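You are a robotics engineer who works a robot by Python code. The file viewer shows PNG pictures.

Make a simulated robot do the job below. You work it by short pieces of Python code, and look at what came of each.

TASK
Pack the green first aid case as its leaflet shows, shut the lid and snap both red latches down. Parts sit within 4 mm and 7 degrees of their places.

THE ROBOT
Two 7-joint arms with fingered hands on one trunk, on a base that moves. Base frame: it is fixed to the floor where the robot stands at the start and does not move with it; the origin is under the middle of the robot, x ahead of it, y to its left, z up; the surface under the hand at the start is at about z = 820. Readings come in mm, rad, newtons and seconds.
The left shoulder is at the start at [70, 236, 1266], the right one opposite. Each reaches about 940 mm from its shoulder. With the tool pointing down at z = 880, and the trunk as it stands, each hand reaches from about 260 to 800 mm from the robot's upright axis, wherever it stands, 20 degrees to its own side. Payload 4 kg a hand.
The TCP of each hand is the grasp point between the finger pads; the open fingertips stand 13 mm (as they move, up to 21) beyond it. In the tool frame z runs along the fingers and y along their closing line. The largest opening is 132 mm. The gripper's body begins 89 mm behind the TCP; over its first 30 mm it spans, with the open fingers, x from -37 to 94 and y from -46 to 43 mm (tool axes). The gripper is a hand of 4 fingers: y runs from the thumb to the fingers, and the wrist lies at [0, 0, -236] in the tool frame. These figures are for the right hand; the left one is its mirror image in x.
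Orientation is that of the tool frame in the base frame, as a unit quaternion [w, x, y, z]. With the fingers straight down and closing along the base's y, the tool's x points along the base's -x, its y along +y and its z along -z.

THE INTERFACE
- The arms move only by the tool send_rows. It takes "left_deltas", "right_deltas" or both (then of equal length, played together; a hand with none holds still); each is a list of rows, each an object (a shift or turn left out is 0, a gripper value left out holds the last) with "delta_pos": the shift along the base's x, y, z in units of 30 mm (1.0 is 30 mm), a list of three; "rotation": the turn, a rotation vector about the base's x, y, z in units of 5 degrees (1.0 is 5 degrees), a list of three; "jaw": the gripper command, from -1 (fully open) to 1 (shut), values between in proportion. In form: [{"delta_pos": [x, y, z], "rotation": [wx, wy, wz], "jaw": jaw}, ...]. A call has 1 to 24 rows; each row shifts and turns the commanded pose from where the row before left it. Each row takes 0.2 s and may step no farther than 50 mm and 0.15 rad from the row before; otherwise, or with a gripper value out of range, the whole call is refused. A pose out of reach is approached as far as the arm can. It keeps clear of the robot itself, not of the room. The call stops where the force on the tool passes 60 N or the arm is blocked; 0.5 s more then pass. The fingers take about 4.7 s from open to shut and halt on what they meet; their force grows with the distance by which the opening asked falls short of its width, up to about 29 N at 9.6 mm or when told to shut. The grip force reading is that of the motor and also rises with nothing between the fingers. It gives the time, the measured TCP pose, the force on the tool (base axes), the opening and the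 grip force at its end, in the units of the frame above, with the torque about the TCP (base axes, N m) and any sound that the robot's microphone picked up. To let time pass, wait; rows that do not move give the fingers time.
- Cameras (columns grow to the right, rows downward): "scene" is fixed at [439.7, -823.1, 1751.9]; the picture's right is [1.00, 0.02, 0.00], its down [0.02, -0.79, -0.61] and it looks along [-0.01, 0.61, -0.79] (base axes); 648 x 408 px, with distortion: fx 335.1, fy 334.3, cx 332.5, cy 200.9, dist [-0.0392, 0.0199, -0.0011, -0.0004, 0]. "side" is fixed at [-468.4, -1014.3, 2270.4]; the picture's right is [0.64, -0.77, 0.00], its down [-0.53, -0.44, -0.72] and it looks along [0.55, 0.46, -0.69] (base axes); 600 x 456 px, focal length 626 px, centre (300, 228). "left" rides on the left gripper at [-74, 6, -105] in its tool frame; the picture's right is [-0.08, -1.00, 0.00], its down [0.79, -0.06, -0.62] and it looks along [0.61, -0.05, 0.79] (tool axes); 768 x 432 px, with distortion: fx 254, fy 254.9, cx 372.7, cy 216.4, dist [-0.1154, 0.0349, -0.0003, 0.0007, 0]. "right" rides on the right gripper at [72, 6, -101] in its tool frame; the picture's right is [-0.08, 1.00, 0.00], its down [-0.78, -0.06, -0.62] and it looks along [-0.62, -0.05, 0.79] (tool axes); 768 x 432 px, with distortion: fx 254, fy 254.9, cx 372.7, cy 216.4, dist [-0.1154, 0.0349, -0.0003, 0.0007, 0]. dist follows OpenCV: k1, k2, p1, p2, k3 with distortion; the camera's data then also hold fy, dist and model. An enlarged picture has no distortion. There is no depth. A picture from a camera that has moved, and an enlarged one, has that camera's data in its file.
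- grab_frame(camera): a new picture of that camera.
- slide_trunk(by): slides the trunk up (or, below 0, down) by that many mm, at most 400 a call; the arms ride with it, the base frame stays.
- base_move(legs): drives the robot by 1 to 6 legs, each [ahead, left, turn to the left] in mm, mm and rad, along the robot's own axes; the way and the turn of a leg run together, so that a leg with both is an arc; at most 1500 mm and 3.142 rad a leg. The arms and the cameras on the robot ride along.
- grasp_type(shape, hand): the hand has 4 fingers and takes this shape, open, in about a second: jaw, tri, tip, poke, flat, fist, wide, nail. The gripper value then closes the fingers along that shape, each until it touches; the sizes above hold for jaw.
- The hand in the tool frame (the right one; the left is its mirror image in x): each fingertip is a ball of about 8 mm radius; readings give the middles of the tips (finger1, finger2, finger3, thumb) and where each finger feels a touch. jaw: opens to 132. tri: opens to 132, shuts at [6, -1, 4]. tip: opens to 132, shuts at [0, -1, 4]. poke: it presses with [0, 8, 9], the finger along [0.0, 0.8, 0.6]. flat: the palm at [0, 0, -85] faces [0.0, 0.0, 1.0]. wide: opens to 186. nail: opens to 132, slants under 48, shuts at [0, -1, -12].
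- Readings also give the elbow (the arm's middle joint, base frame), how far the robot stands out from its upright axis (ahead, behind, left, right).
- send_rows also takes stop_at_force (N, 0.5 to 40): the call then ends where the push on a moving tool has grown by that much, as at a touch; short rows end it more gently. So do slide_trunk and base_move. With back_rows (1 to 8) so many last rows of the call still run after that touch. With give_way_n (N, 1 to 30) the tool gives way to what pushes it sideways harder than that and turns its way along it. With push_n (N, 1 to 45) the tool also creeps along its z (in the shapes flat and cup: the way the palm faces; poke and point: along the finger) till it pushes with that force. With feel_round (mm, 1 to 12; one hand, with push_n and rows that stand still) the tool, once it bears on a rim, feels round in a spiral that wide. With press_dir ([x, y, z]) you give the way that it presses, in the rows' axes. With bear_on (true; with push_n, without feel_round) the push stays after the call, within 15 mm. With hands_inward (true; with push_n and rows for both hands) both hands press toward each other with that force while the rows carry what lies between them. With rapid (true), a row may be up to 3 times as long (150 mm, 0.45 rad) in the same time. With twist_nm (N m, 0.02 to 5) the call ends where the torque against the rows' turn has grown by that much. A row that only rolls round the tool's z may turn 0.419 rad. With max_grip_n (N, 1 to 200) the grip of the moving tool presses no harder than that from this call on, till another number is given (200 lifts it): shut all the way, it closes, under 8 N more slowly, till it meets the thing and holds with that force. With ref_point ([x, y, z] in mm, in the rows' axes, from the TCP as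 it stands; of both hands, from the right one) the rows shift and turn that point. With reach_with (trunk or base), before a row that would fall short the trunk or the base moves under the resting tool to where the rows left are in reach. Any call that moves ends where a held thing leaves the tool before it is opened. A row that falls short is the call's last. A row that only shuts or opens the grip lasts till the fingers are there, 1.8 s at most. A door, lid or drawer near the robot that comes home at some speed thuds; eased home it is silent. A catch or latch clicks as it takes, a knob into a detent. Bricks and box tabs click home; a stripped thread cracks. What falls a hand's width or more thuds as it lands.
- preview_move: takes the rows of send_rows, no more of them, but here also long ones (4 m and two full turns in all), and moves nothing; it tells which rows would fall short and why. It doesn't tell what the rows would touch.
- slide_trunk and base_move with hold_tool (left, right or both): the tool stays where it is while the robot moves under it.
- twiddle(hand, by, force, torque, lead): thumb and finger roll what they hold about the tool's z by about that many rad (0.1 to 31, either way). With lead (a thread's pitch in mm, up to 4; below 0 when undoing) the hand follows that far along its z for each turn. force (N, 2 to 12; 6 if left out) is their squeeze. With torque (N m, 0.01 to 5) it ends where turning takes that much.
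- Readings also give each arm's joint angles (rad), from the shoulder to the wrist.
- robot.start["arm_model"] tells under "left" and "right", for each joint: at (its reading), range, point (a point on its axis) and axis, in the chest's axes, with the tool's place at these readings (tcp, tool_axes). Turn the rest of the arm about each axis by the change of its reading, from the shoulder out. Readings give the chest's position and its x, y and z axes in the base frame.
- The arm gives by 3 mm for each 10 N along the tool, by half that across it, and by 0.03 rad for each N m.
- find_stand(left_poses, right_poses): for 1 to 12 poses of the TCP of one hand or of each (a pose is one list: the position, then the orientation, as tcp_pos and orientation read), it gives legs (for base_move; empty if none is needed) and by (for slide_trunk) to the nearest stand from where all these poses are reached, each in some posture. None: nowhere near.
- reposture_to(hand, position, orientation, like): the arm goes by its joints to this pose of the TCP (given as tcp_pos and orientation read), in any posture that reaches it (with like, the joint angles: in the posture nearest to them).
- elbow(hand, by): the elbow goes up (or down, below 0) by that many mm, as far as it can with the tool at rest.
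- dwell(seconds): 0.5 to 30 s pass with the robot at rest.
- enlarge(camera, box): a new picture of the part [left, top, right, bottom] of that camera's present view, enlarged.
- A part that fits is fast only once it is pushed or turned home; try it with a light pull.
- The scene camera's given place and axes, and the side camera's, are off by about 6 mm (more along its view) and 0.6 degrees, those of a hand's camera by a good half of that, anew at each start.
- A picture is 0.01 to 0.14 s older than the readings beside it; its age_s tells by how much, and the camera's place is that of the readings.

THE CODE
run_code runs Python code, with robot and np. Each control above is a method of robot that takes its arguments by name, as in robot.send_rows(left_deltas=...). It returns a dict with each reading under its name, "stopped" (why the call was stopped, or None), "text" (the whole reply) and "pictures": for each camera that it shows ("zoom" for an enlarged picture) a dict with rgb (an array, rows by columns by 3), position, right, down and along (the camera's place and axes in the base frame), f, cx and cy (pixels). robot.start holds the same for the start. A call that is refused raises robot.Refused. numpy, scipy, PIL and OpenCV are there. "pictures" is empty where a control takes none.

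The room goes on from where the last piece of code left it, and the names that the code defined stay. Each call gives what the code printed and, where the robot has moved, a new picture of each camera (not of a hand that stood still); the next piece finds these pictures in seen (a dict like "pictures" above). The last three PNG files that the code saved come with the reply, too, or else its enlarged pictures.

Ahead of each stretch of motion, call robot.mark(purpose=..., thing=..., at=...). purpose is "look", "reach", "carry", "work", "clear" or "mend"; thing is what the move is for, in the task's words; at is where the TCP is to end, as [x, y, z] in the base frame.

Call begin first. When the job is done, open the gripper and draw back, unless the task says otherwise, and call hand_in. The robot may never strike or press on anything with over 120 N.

Request:
begin()

```text
The code runs in /workdir/runs/start0.
time: 0.0
left_tcp_pos: [499.1, 252.9, 1127.4]
left_orientation: [-0.001, 0.001, 1.0, 0.001]
left_force: [-0.3, -0.4, 0.5]
left_moment: [0.01, 0.01, -0.03]
left_opening: 131.8
left_finger_force: 0.1
left_shape: jaw
left_fingertips: [[-22.9, 73.3, 4.9], [0.2, 73.2, 4.9], [22.8, 74.0, 5.0], [-0.1, -76.1, 4.0]]
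left_joint angles: [2.323, 0.742, -2.065, 1.876, -1.461, 0.522, -2.114]
left_elbow: [283.5, 448.6, 1444.3]
right_tcp_pos: [449.1, -182.6, 1101.0]
right_orientation: [-0.001, 0.0, 1.0, 0.001]
right_force: [-0.2, 0.2, 1.0]
right_moment: [0.0, 0.0, 0.01]
right_opening: 132.2
right_finger_force: 0.1
right_shape: jaw
right_fingertips: [[22.4, 74.1, 4.7], [0.1, 73.6, 5.0], [-22.5, 74.0, 5.3], [0.9, -75.2, 3.4]]
right_joint angles: [2.182, 0.7, -1.843, 2.086, -1.461, 0.463, 1.347]
right_elbow: [306.6, -438.4, 1422.5]
trunk travel left (down, up): [-746.0, 194.0]
robot x, y, heading: [-1.7, -0.6, 0.003]
stands out: [600.0, 288.0, 530.0, 510.0]
chest position: [2.6, 0.6, 1266.3]
chest axes: [[1.0, 0.0, -0.0034], [0.0, 1.0, -0.0002], [0.0034, 0.0002, 1.0]]
at 0 s; pictures: scene, right, left, side
```

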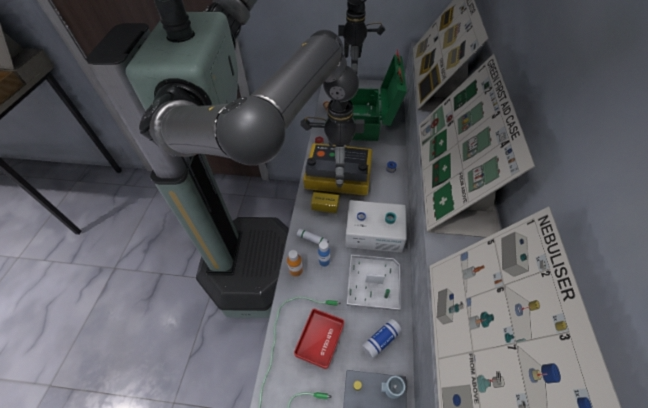

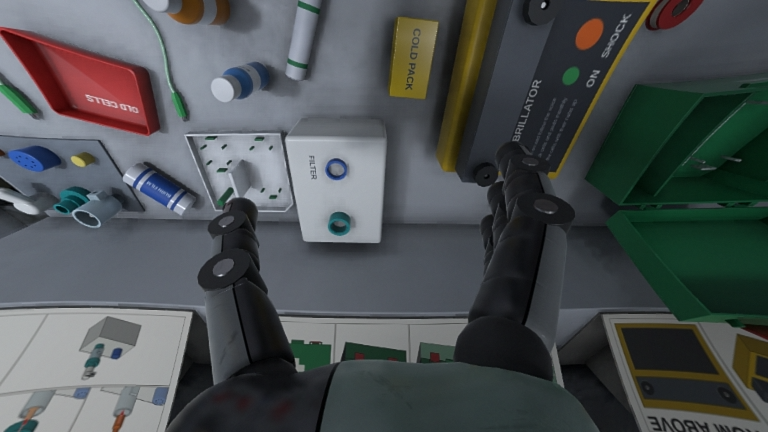

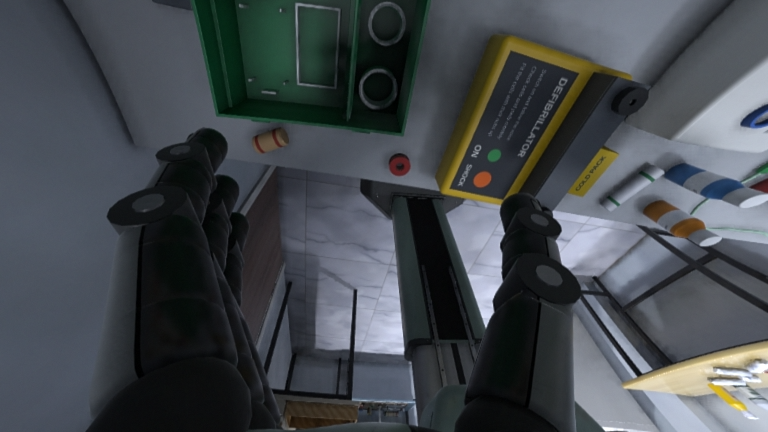

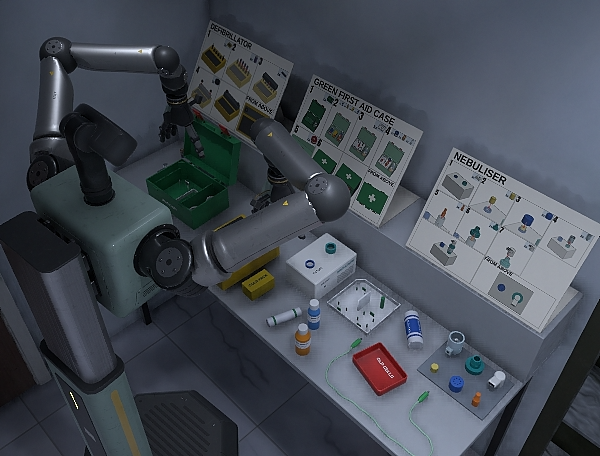

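```python
from PIL import Image
import cv2
def sv(p,name,scale=1):
    im=Image.fromarray(p['rgb'] if isinstance(p,dict) else p)
    if scale!=1: im=im.resize((int(im.width*scale),int(im.height*scale)),Image.LANCZOS)
    im.save(name)
def zoom(cam,box,name):
    r=robot.enlarge(camera=cam,box=box)
    p=r['pictures']['zoom']
    sv(p,name)
    return p
z1=zoom('side',[280,65,430,235],'z1.png')
z2=zoom('scene',[410,50,540,235],'z2.png')
print(z1['rgb'].shape,{k:v for k,v in z1.items() if k!='rgb'})
print(robot.start.keys())
print(robot.start['arm_model'])
```

```text
(456, 600, 3) {'position': array([ -468.4, -1014.3,  2270.4]), 'right': array([ 0.643 , -0.7659,  0.    ]), 'down': array([-0.5297, -0.4447, -0.7222]), 'along': array([ 0.5531,  0.4644, -0.6917]), 'f': 1680.3, 'cx': 152.5, 'cy': 437.2, 'age_s': 0.045}
dict_keys(['stopped', 'text', 'time', 'left_tcp_pos', 'left_orientation', 'left_force', 'left_moment', 'left_opening', 'left_finger_force', 'left_shape', 'left_fingertips', 'left_joint angles', 'left_elbow', 'right_tcp_pos', 'right_orientation', 'right_force', 'right_moment', 'right_opening', 'right_finger_force', 'right_shape', 'right_fingertips', 'right_joint angles', 'right_elbow', 'trunk travel left (down, up)', 'robot x, y, heading', 'stands out', 'chest position', 'chest axes', 'pictures', 'arm_model'])
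{'left': {'at': [2.32356, 0.74089, -2.06403, 1.87571, -1.46171, 0.52098, -2.11429], 'range': [[-1.15192, 2.96706], [-0.40143, 2.56563], [-2.56563, 2.56563], [0.03491, 2.51327], [-1.46608, 1.46608], [-2.00713, 2.00713], [-3.00197, 3.00197]], 'point': [[65.7, 162.0, 0.5], [65.7, 235.3, 0.6], [121.6, 305.6, 53.3], [275.9, 449.3, 178.5], [456.4, 232.9, 168.6], [490.2, 253.1, 100.7], [490.5, 253.1, 45.7]], 'axis': [[0.0, -1.0, -0.0002], [-0.6862, -0.0001, 0.7274], [-0.5367, -0.6749, -0.5064], [0.3719, 0.3495, -0.86], [-0.7394, -0.4486, -0.5021], [-0.5174, 0.8558, -0.0026], [-0.0056, -0.0003, 1.0]], 'slides': [False, False, False, False, False, False, False], 'tcp': [491.5, 253.2, -135.7], 'tool_axes': [[-1.0, -0.0003, -0.0056], [-0.0003, 1.0, 0.0003], [0.0056, 0.0003, -1.0]]}, 'right': {'at': [2.18079, 0.70058, -1.84289, 2.08584, -1.46067, 0.46199, 1.34757], 'range': [[-1.15192, 2.96706], [-0.40143, 2.56563], [-2.56563, 2.56563], [0.03491, 2.51327], [-1.46608, 1.46608], [-2.00713, 2.00713], [-3.00197, 3.00197]], 'point': [[65.7, -162.5, 0.5], [65.7, -235.8, 0.5], [130.9, -303.0, 46.3], [303.7, -436.6, 157.6], [406.2, -174.3, 144.6], [440.7, -182.1, 74.6], [441.1, -182.1, 19.6]], 'axis': [[0.0, -1.0, -0.0002], [0.5756, 0.0002, -0.8177], [0.6251, -0.6447, 0.4399], [-0.4128, 0.2052, 0.8874], [0.8703, -0.1984, 0.4508], [0.2216, 0.9751, 0.0014], [0.0058, 0.0002, -1.0]], 'slides': [False, False, False, False, False, False, False], 'tcp': [442.1, -182.0, -161.7], 'tool_axes': [[-1.0, 0.0003, -0.0058], [0.0003, 1.0, 0.0002], [0.0058, 0.0002, -1.0]]}}
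at 0 s; pictures: z1.png, z2.png
```

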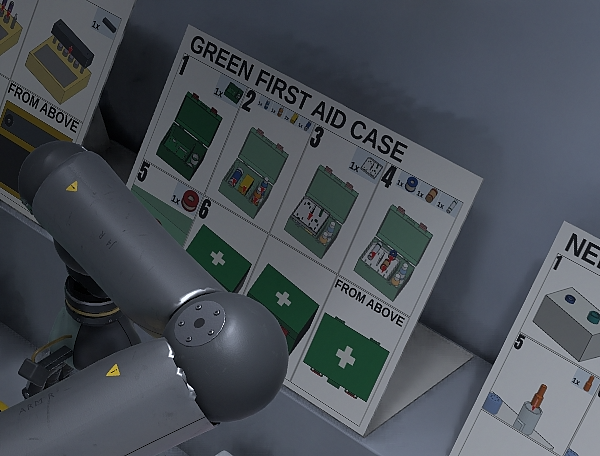

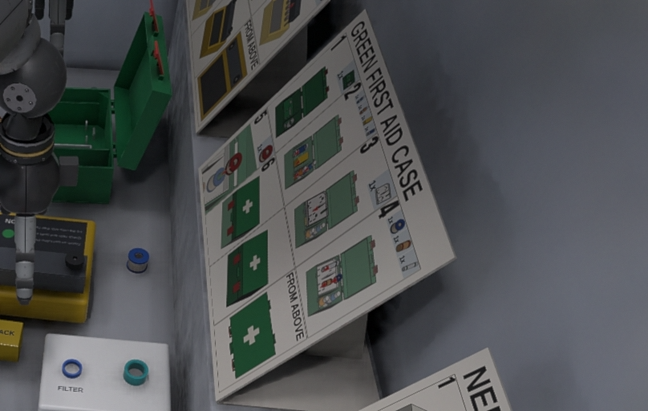

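```python
def zs(cam,box,name,scale=2):
    r=robot.enlarge(camera=cam,box=box)
    p=r['pictures']['zoom']
    sv(p,name,scale)
    return p
z1=zs('side',[295,80,360,145],'z1.png')
z2=zs('side',[345,105,415,180],'z2.png')
z3=zs('side',[326,92,362,122],'z3.png')
```

```text
at 0 s; pictures: z1.png, z2.png, z3.png
```

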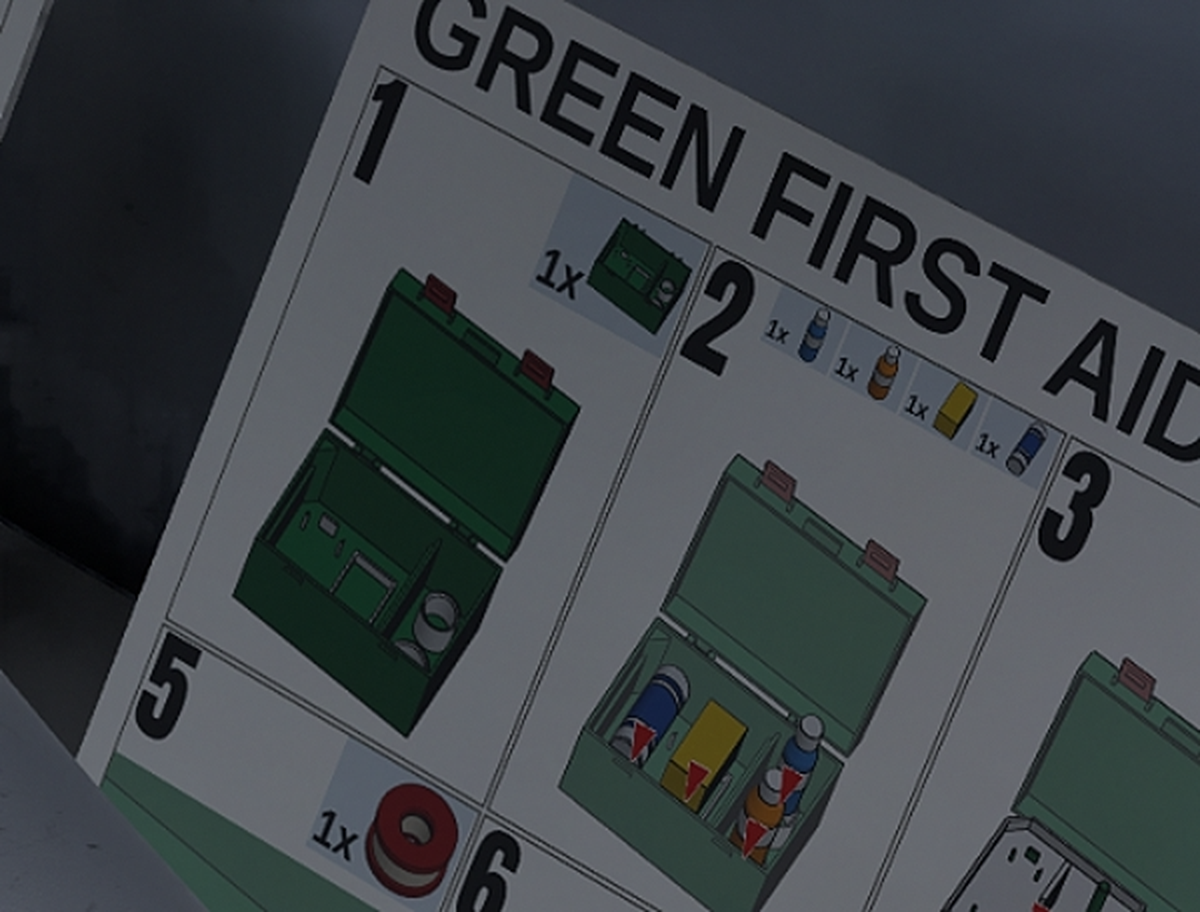

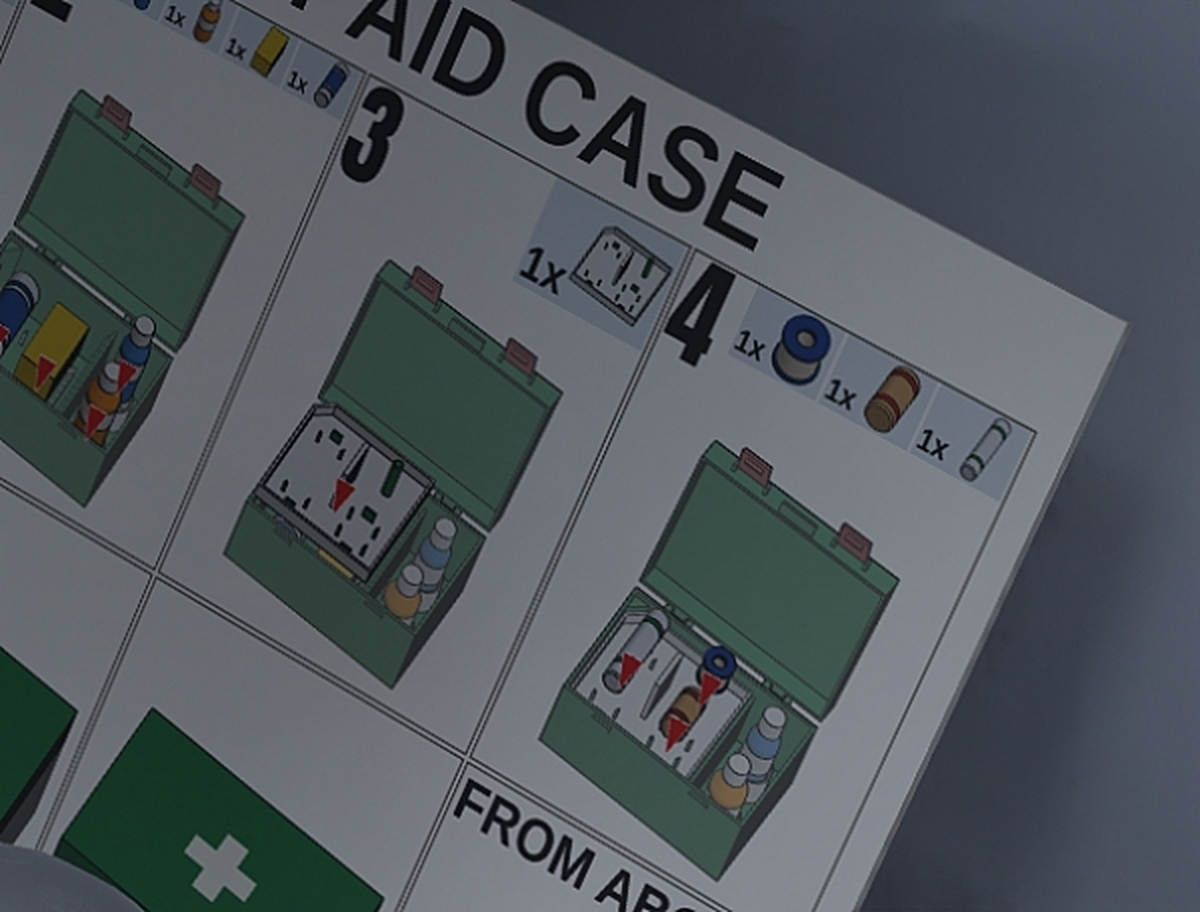

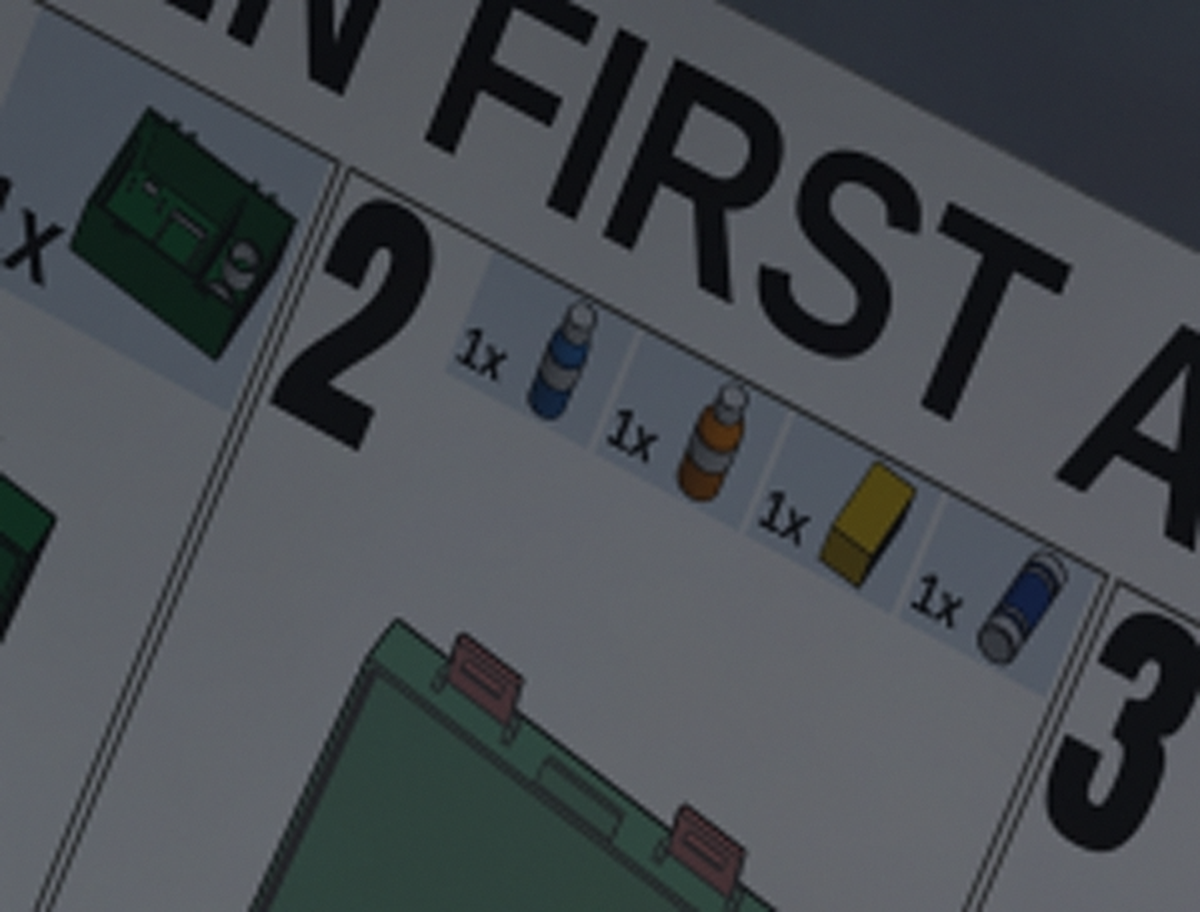

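```python
def bright(a,g=0.7,gain=None):
    a=a.astype(float)
    if gain is None: gain=255/max(np.percentile(a,99.5),1)
    return (np.clip(a*gain/255,0,1)**g*255).astype(np.uint8)
def zb(cam,box,name=None,scale=2,rot=0,g=0.8):
    r=robot.enlarge(camera=cam,box=box)
    p=r['pictures']['zoom']
    if name:
        a=bright(p['rgb'],g)
        if rot: a=np.ascontiguousarray(np.rot90(a,rot))
        sv(a,name,scale)
    return p
z1=zb('scene',[405,100,480,165],'z1.png',rot=1)
z2=zb('scene',[405,140,500,230],'z2.png',rot=1)
z3=zb('side',[340,115,410,175],'z3.png')
```

```text
at 0 s; pictures: z1.png, z2.png, z3.png
```

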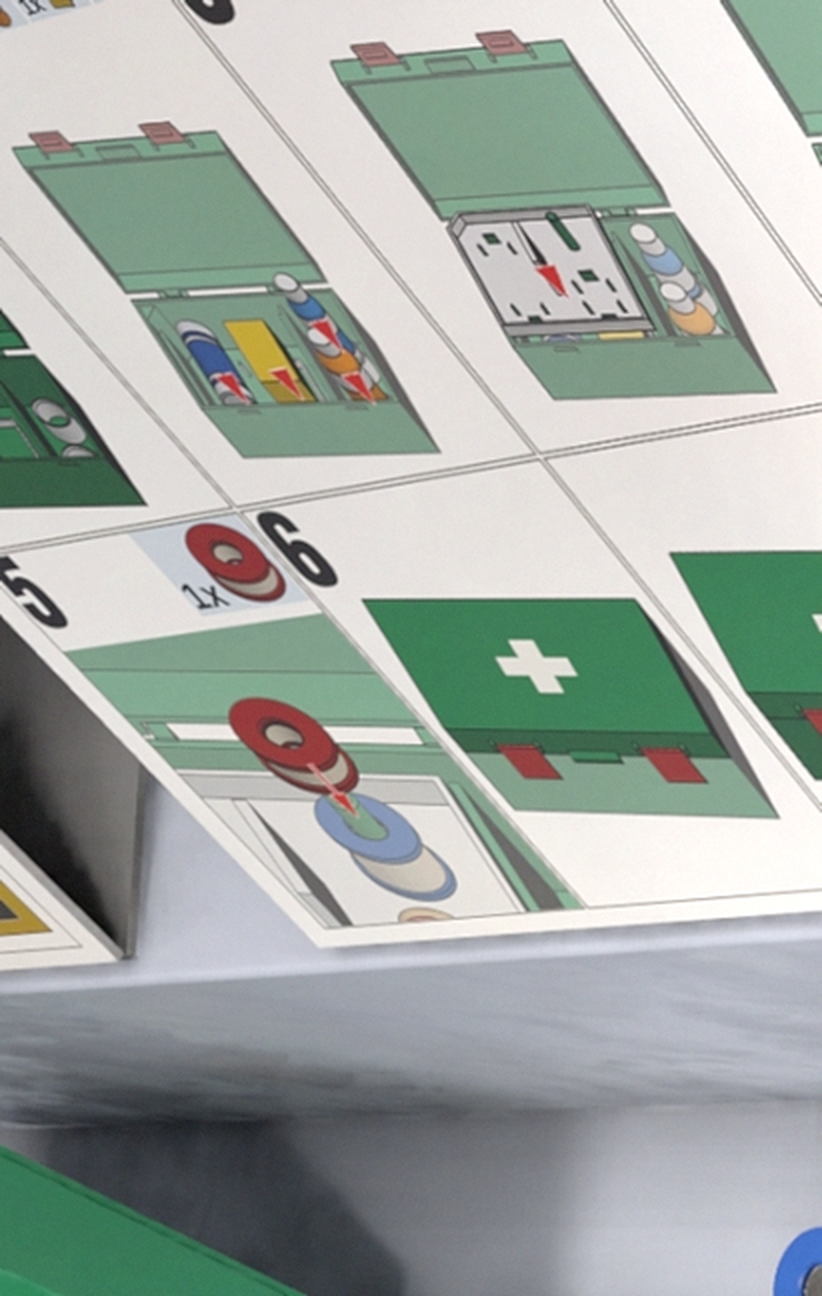

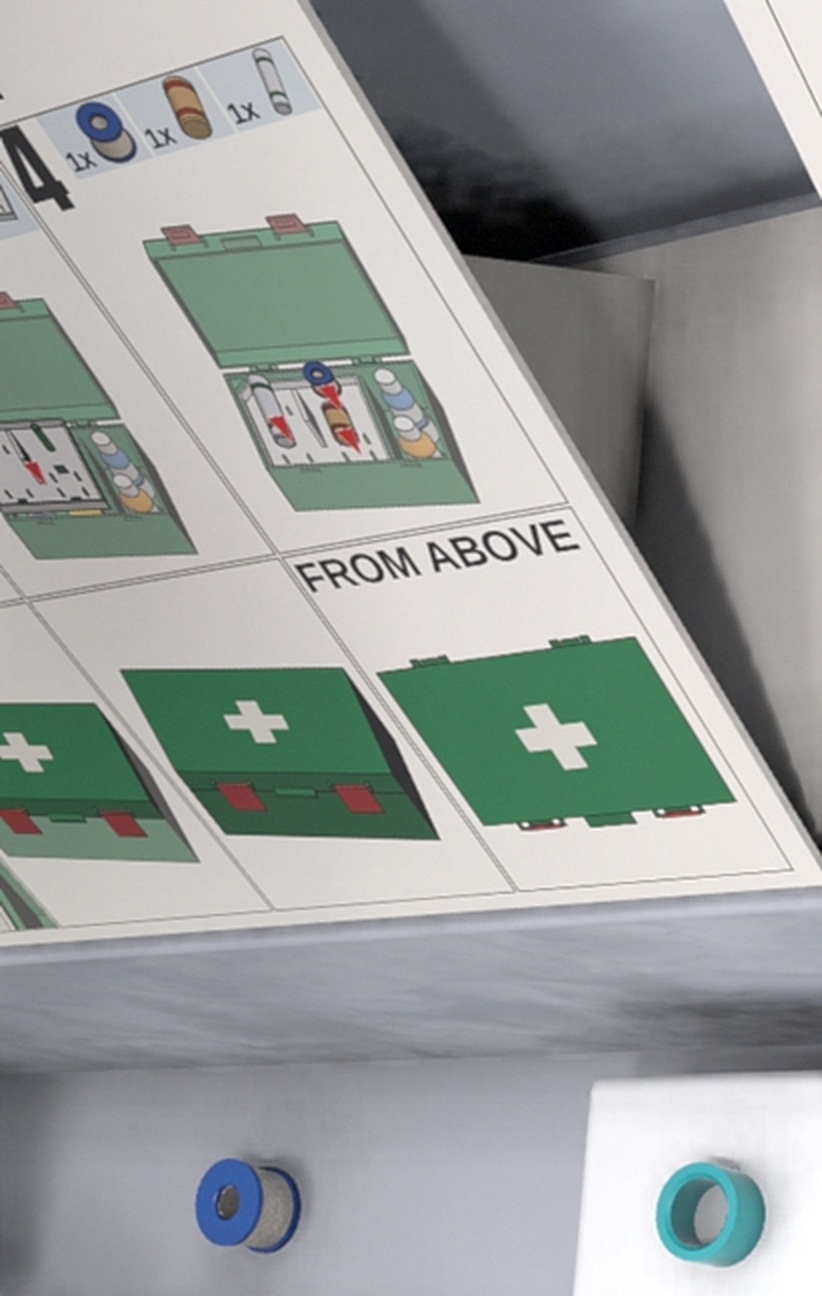

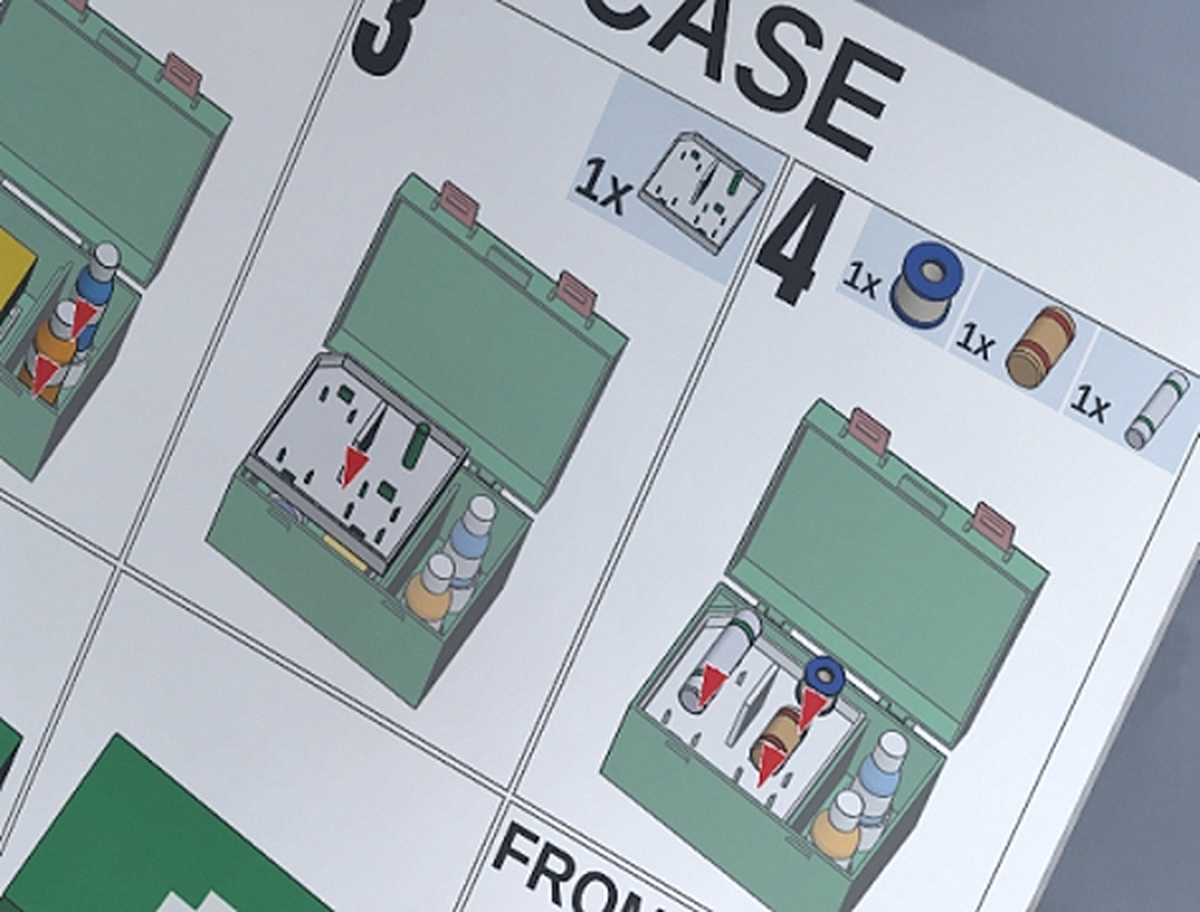

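```python
S={}
S['side_case']=zb('side',[135,110,265,235],'z1.png')
S['side_parts']=zb('side',[225,255,345,365],'z2.png')
S['side_tray']=zb('side',[320,270,435,360],'z3.png')
```

```text
at 0 s; pictures: z1.png, z2.png, z3.png
```

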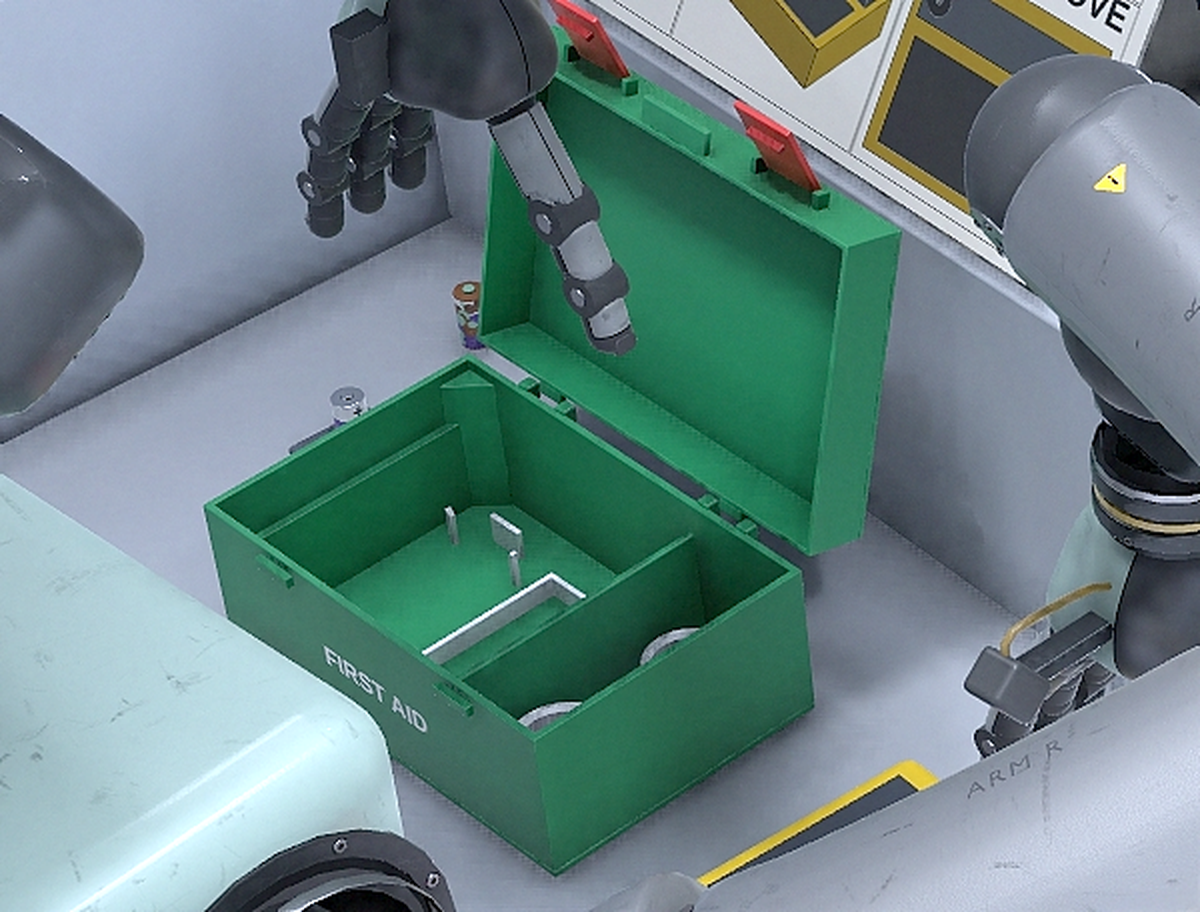

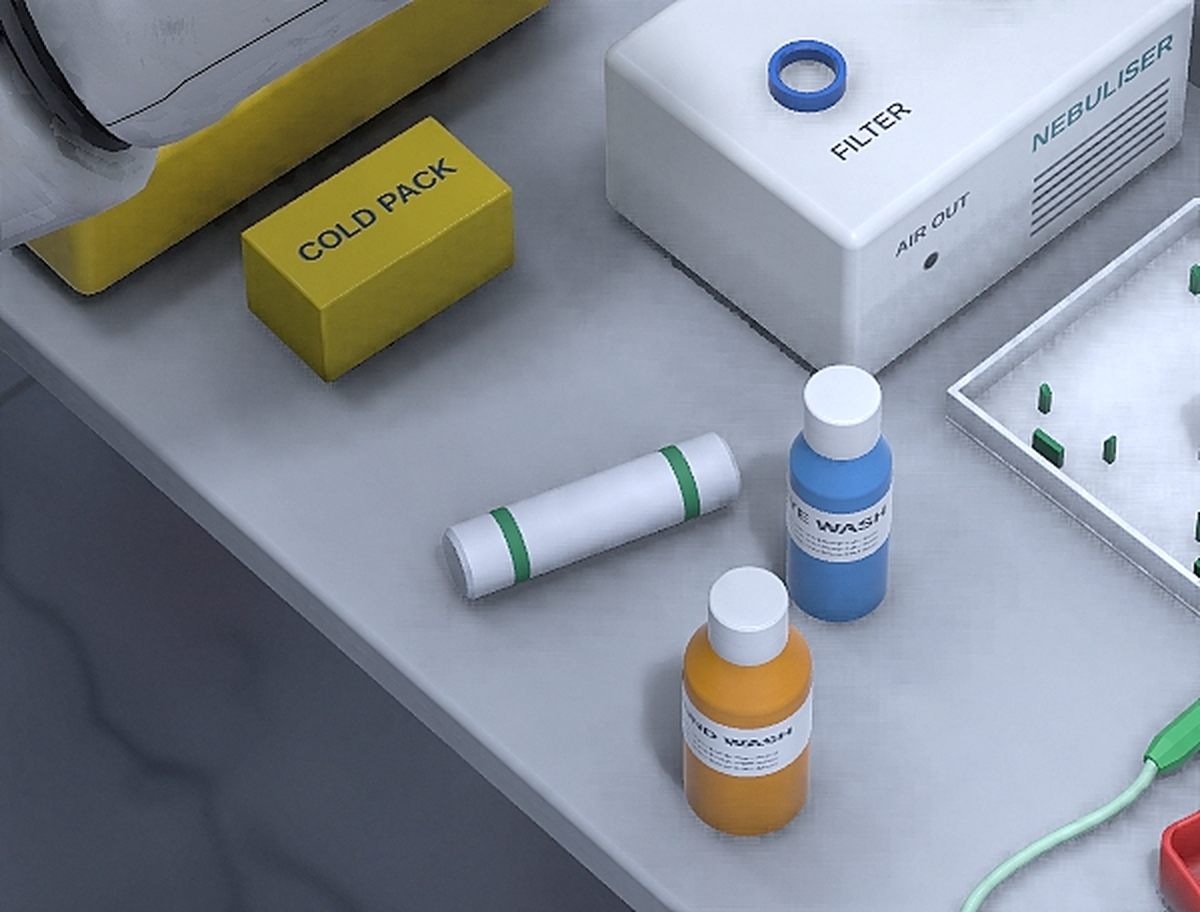

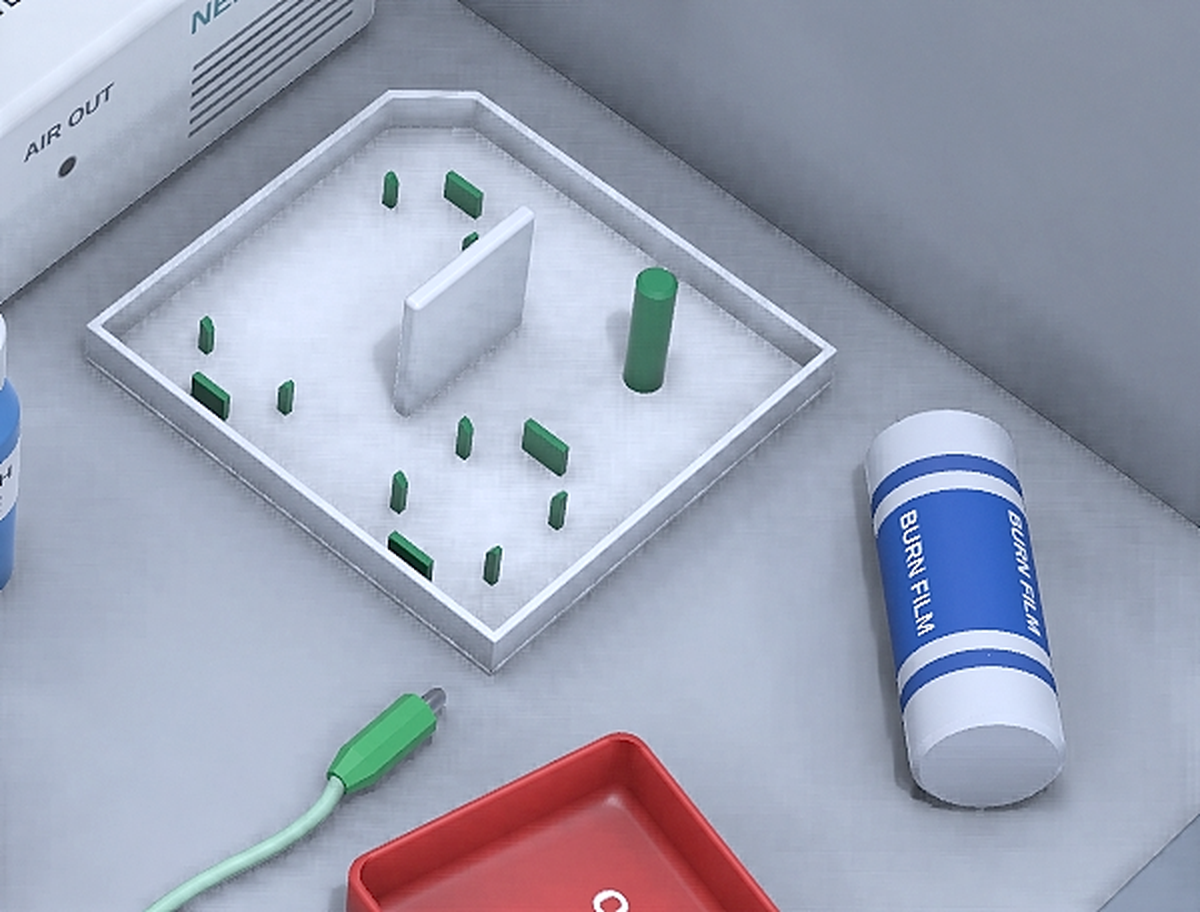

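```python
S['left_case']=zb('left',[180,0,460,190],'z1.png')
S['right_tray']=zb('right',[110,120,310,230],'z2.png')
S['right_case']=zb('right',[560,60,768,340],'z3.png')
```

```text
at 0 s; pictures: z1.png, z2.png, z3.png
```

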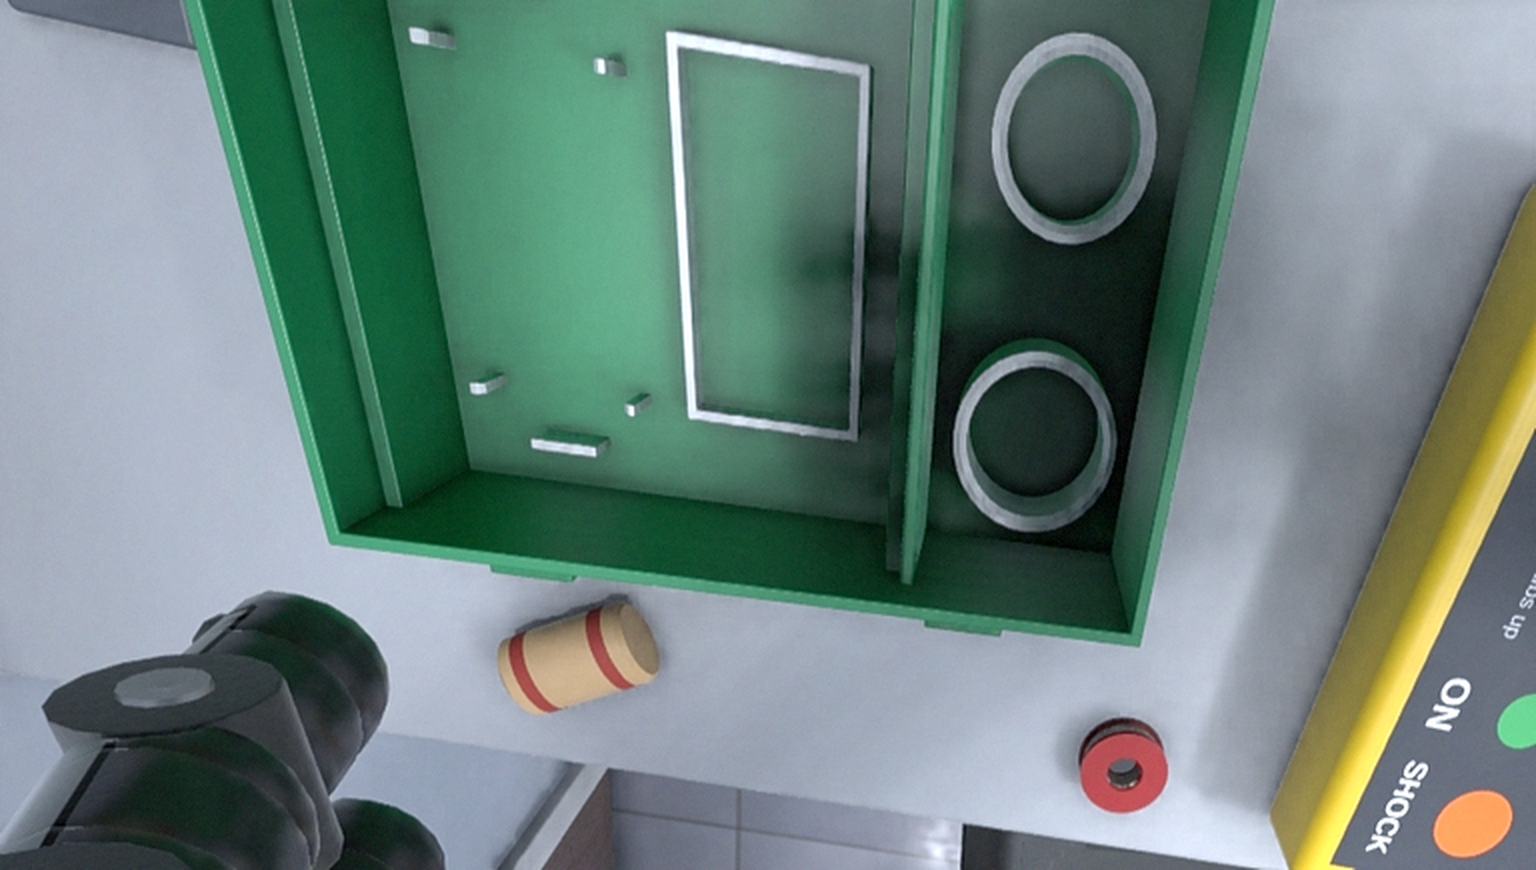

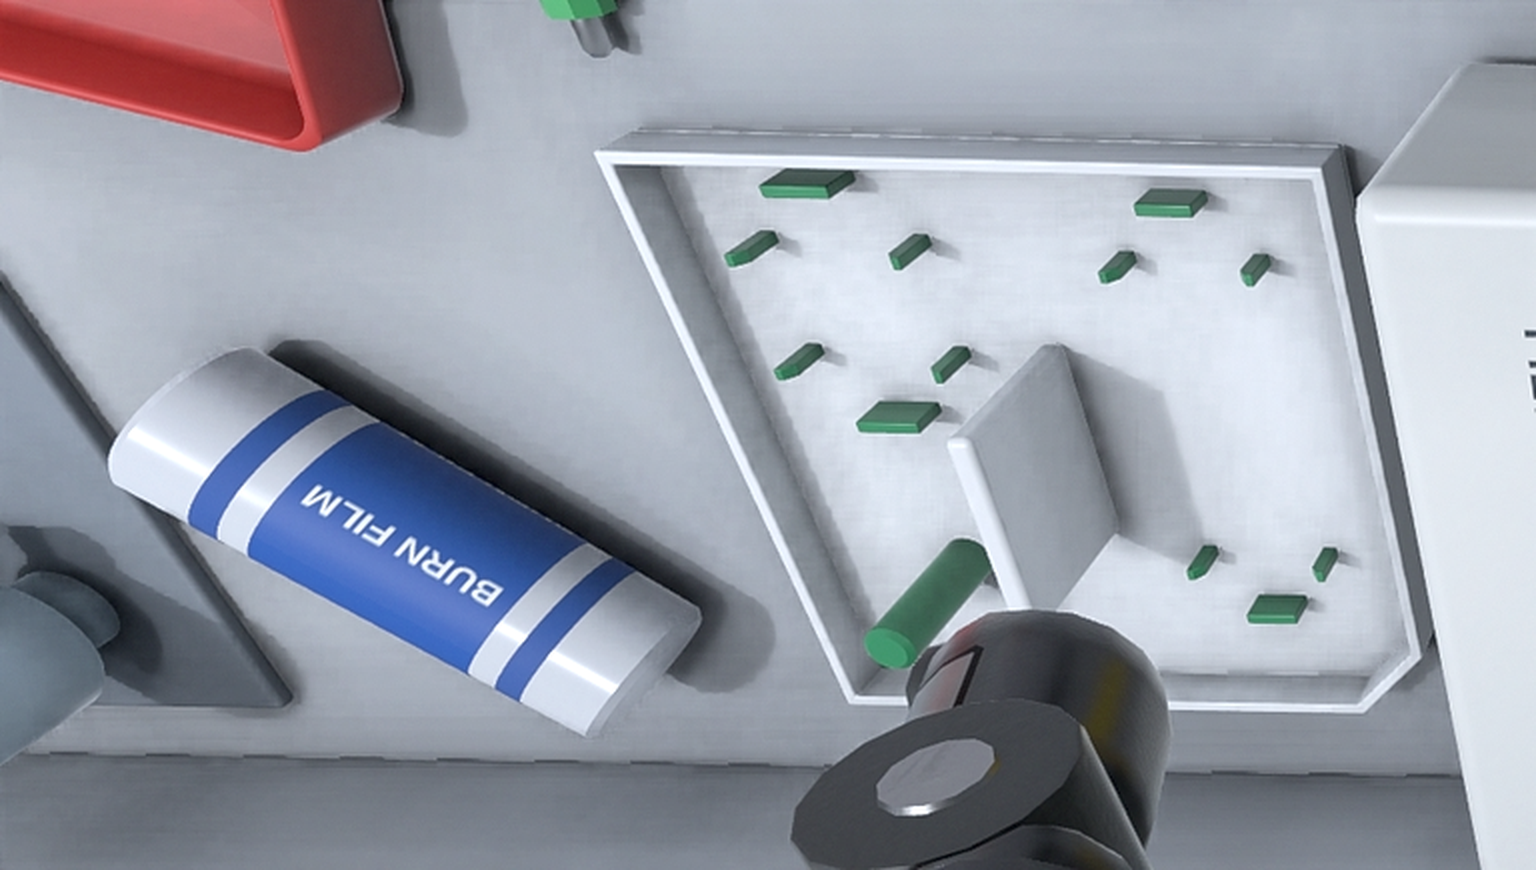

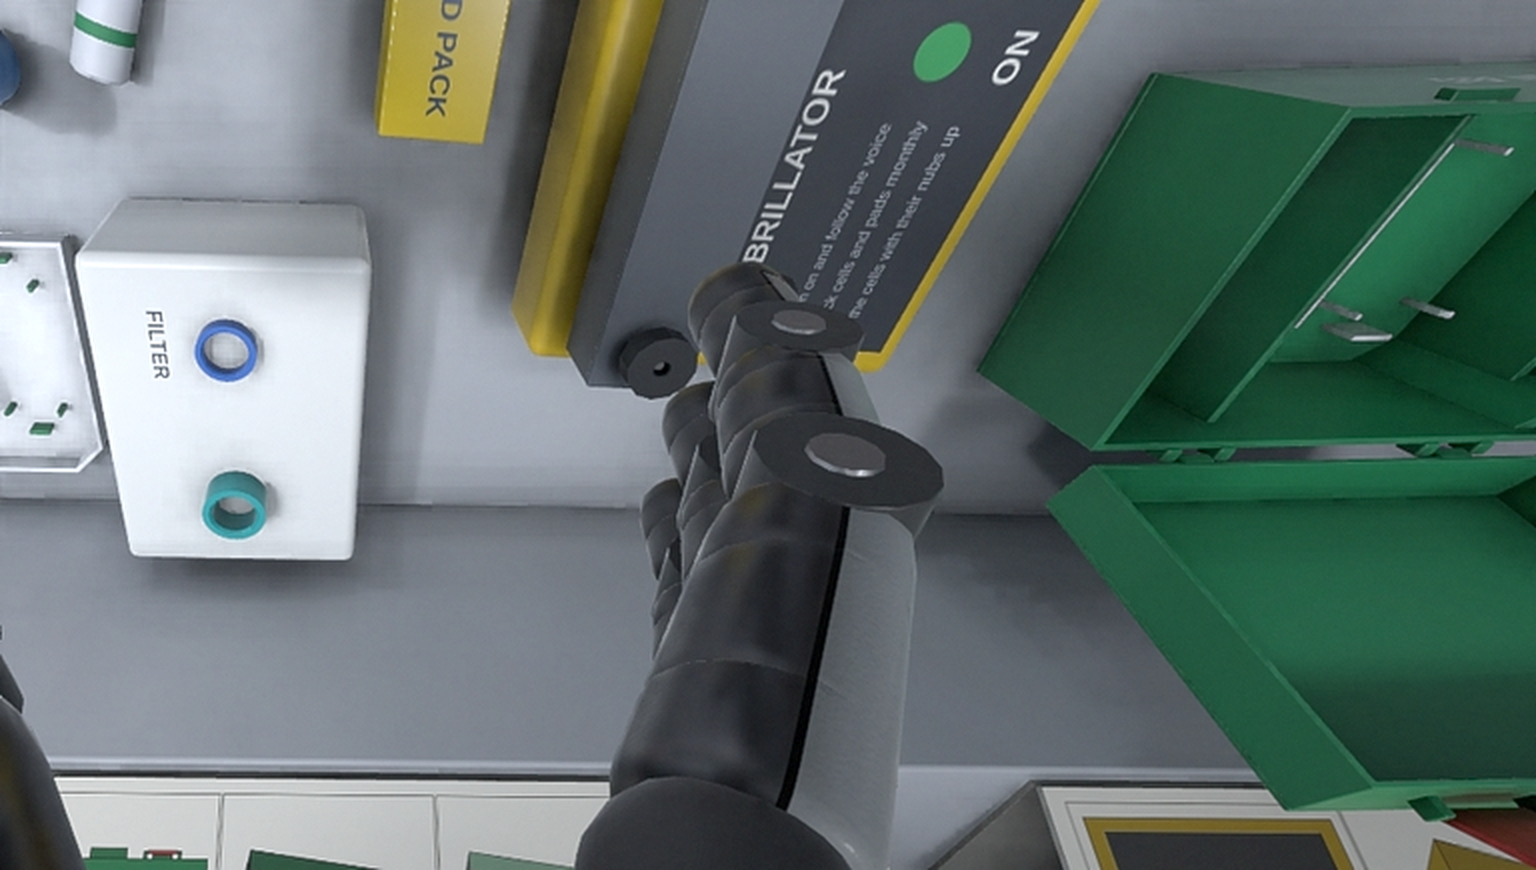

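```python
S['scene_case']=zb('scene',[300,45,430,180],'z1.png')
S['scene_parts']=zb('scene',[270,185,360,285],'z2.png')
S['scene_tray']=zb('scene',[330,245,420,365],'z3.png')
```

```text
at 0 s; pictures: z1.png, z2.png, z3.png
```

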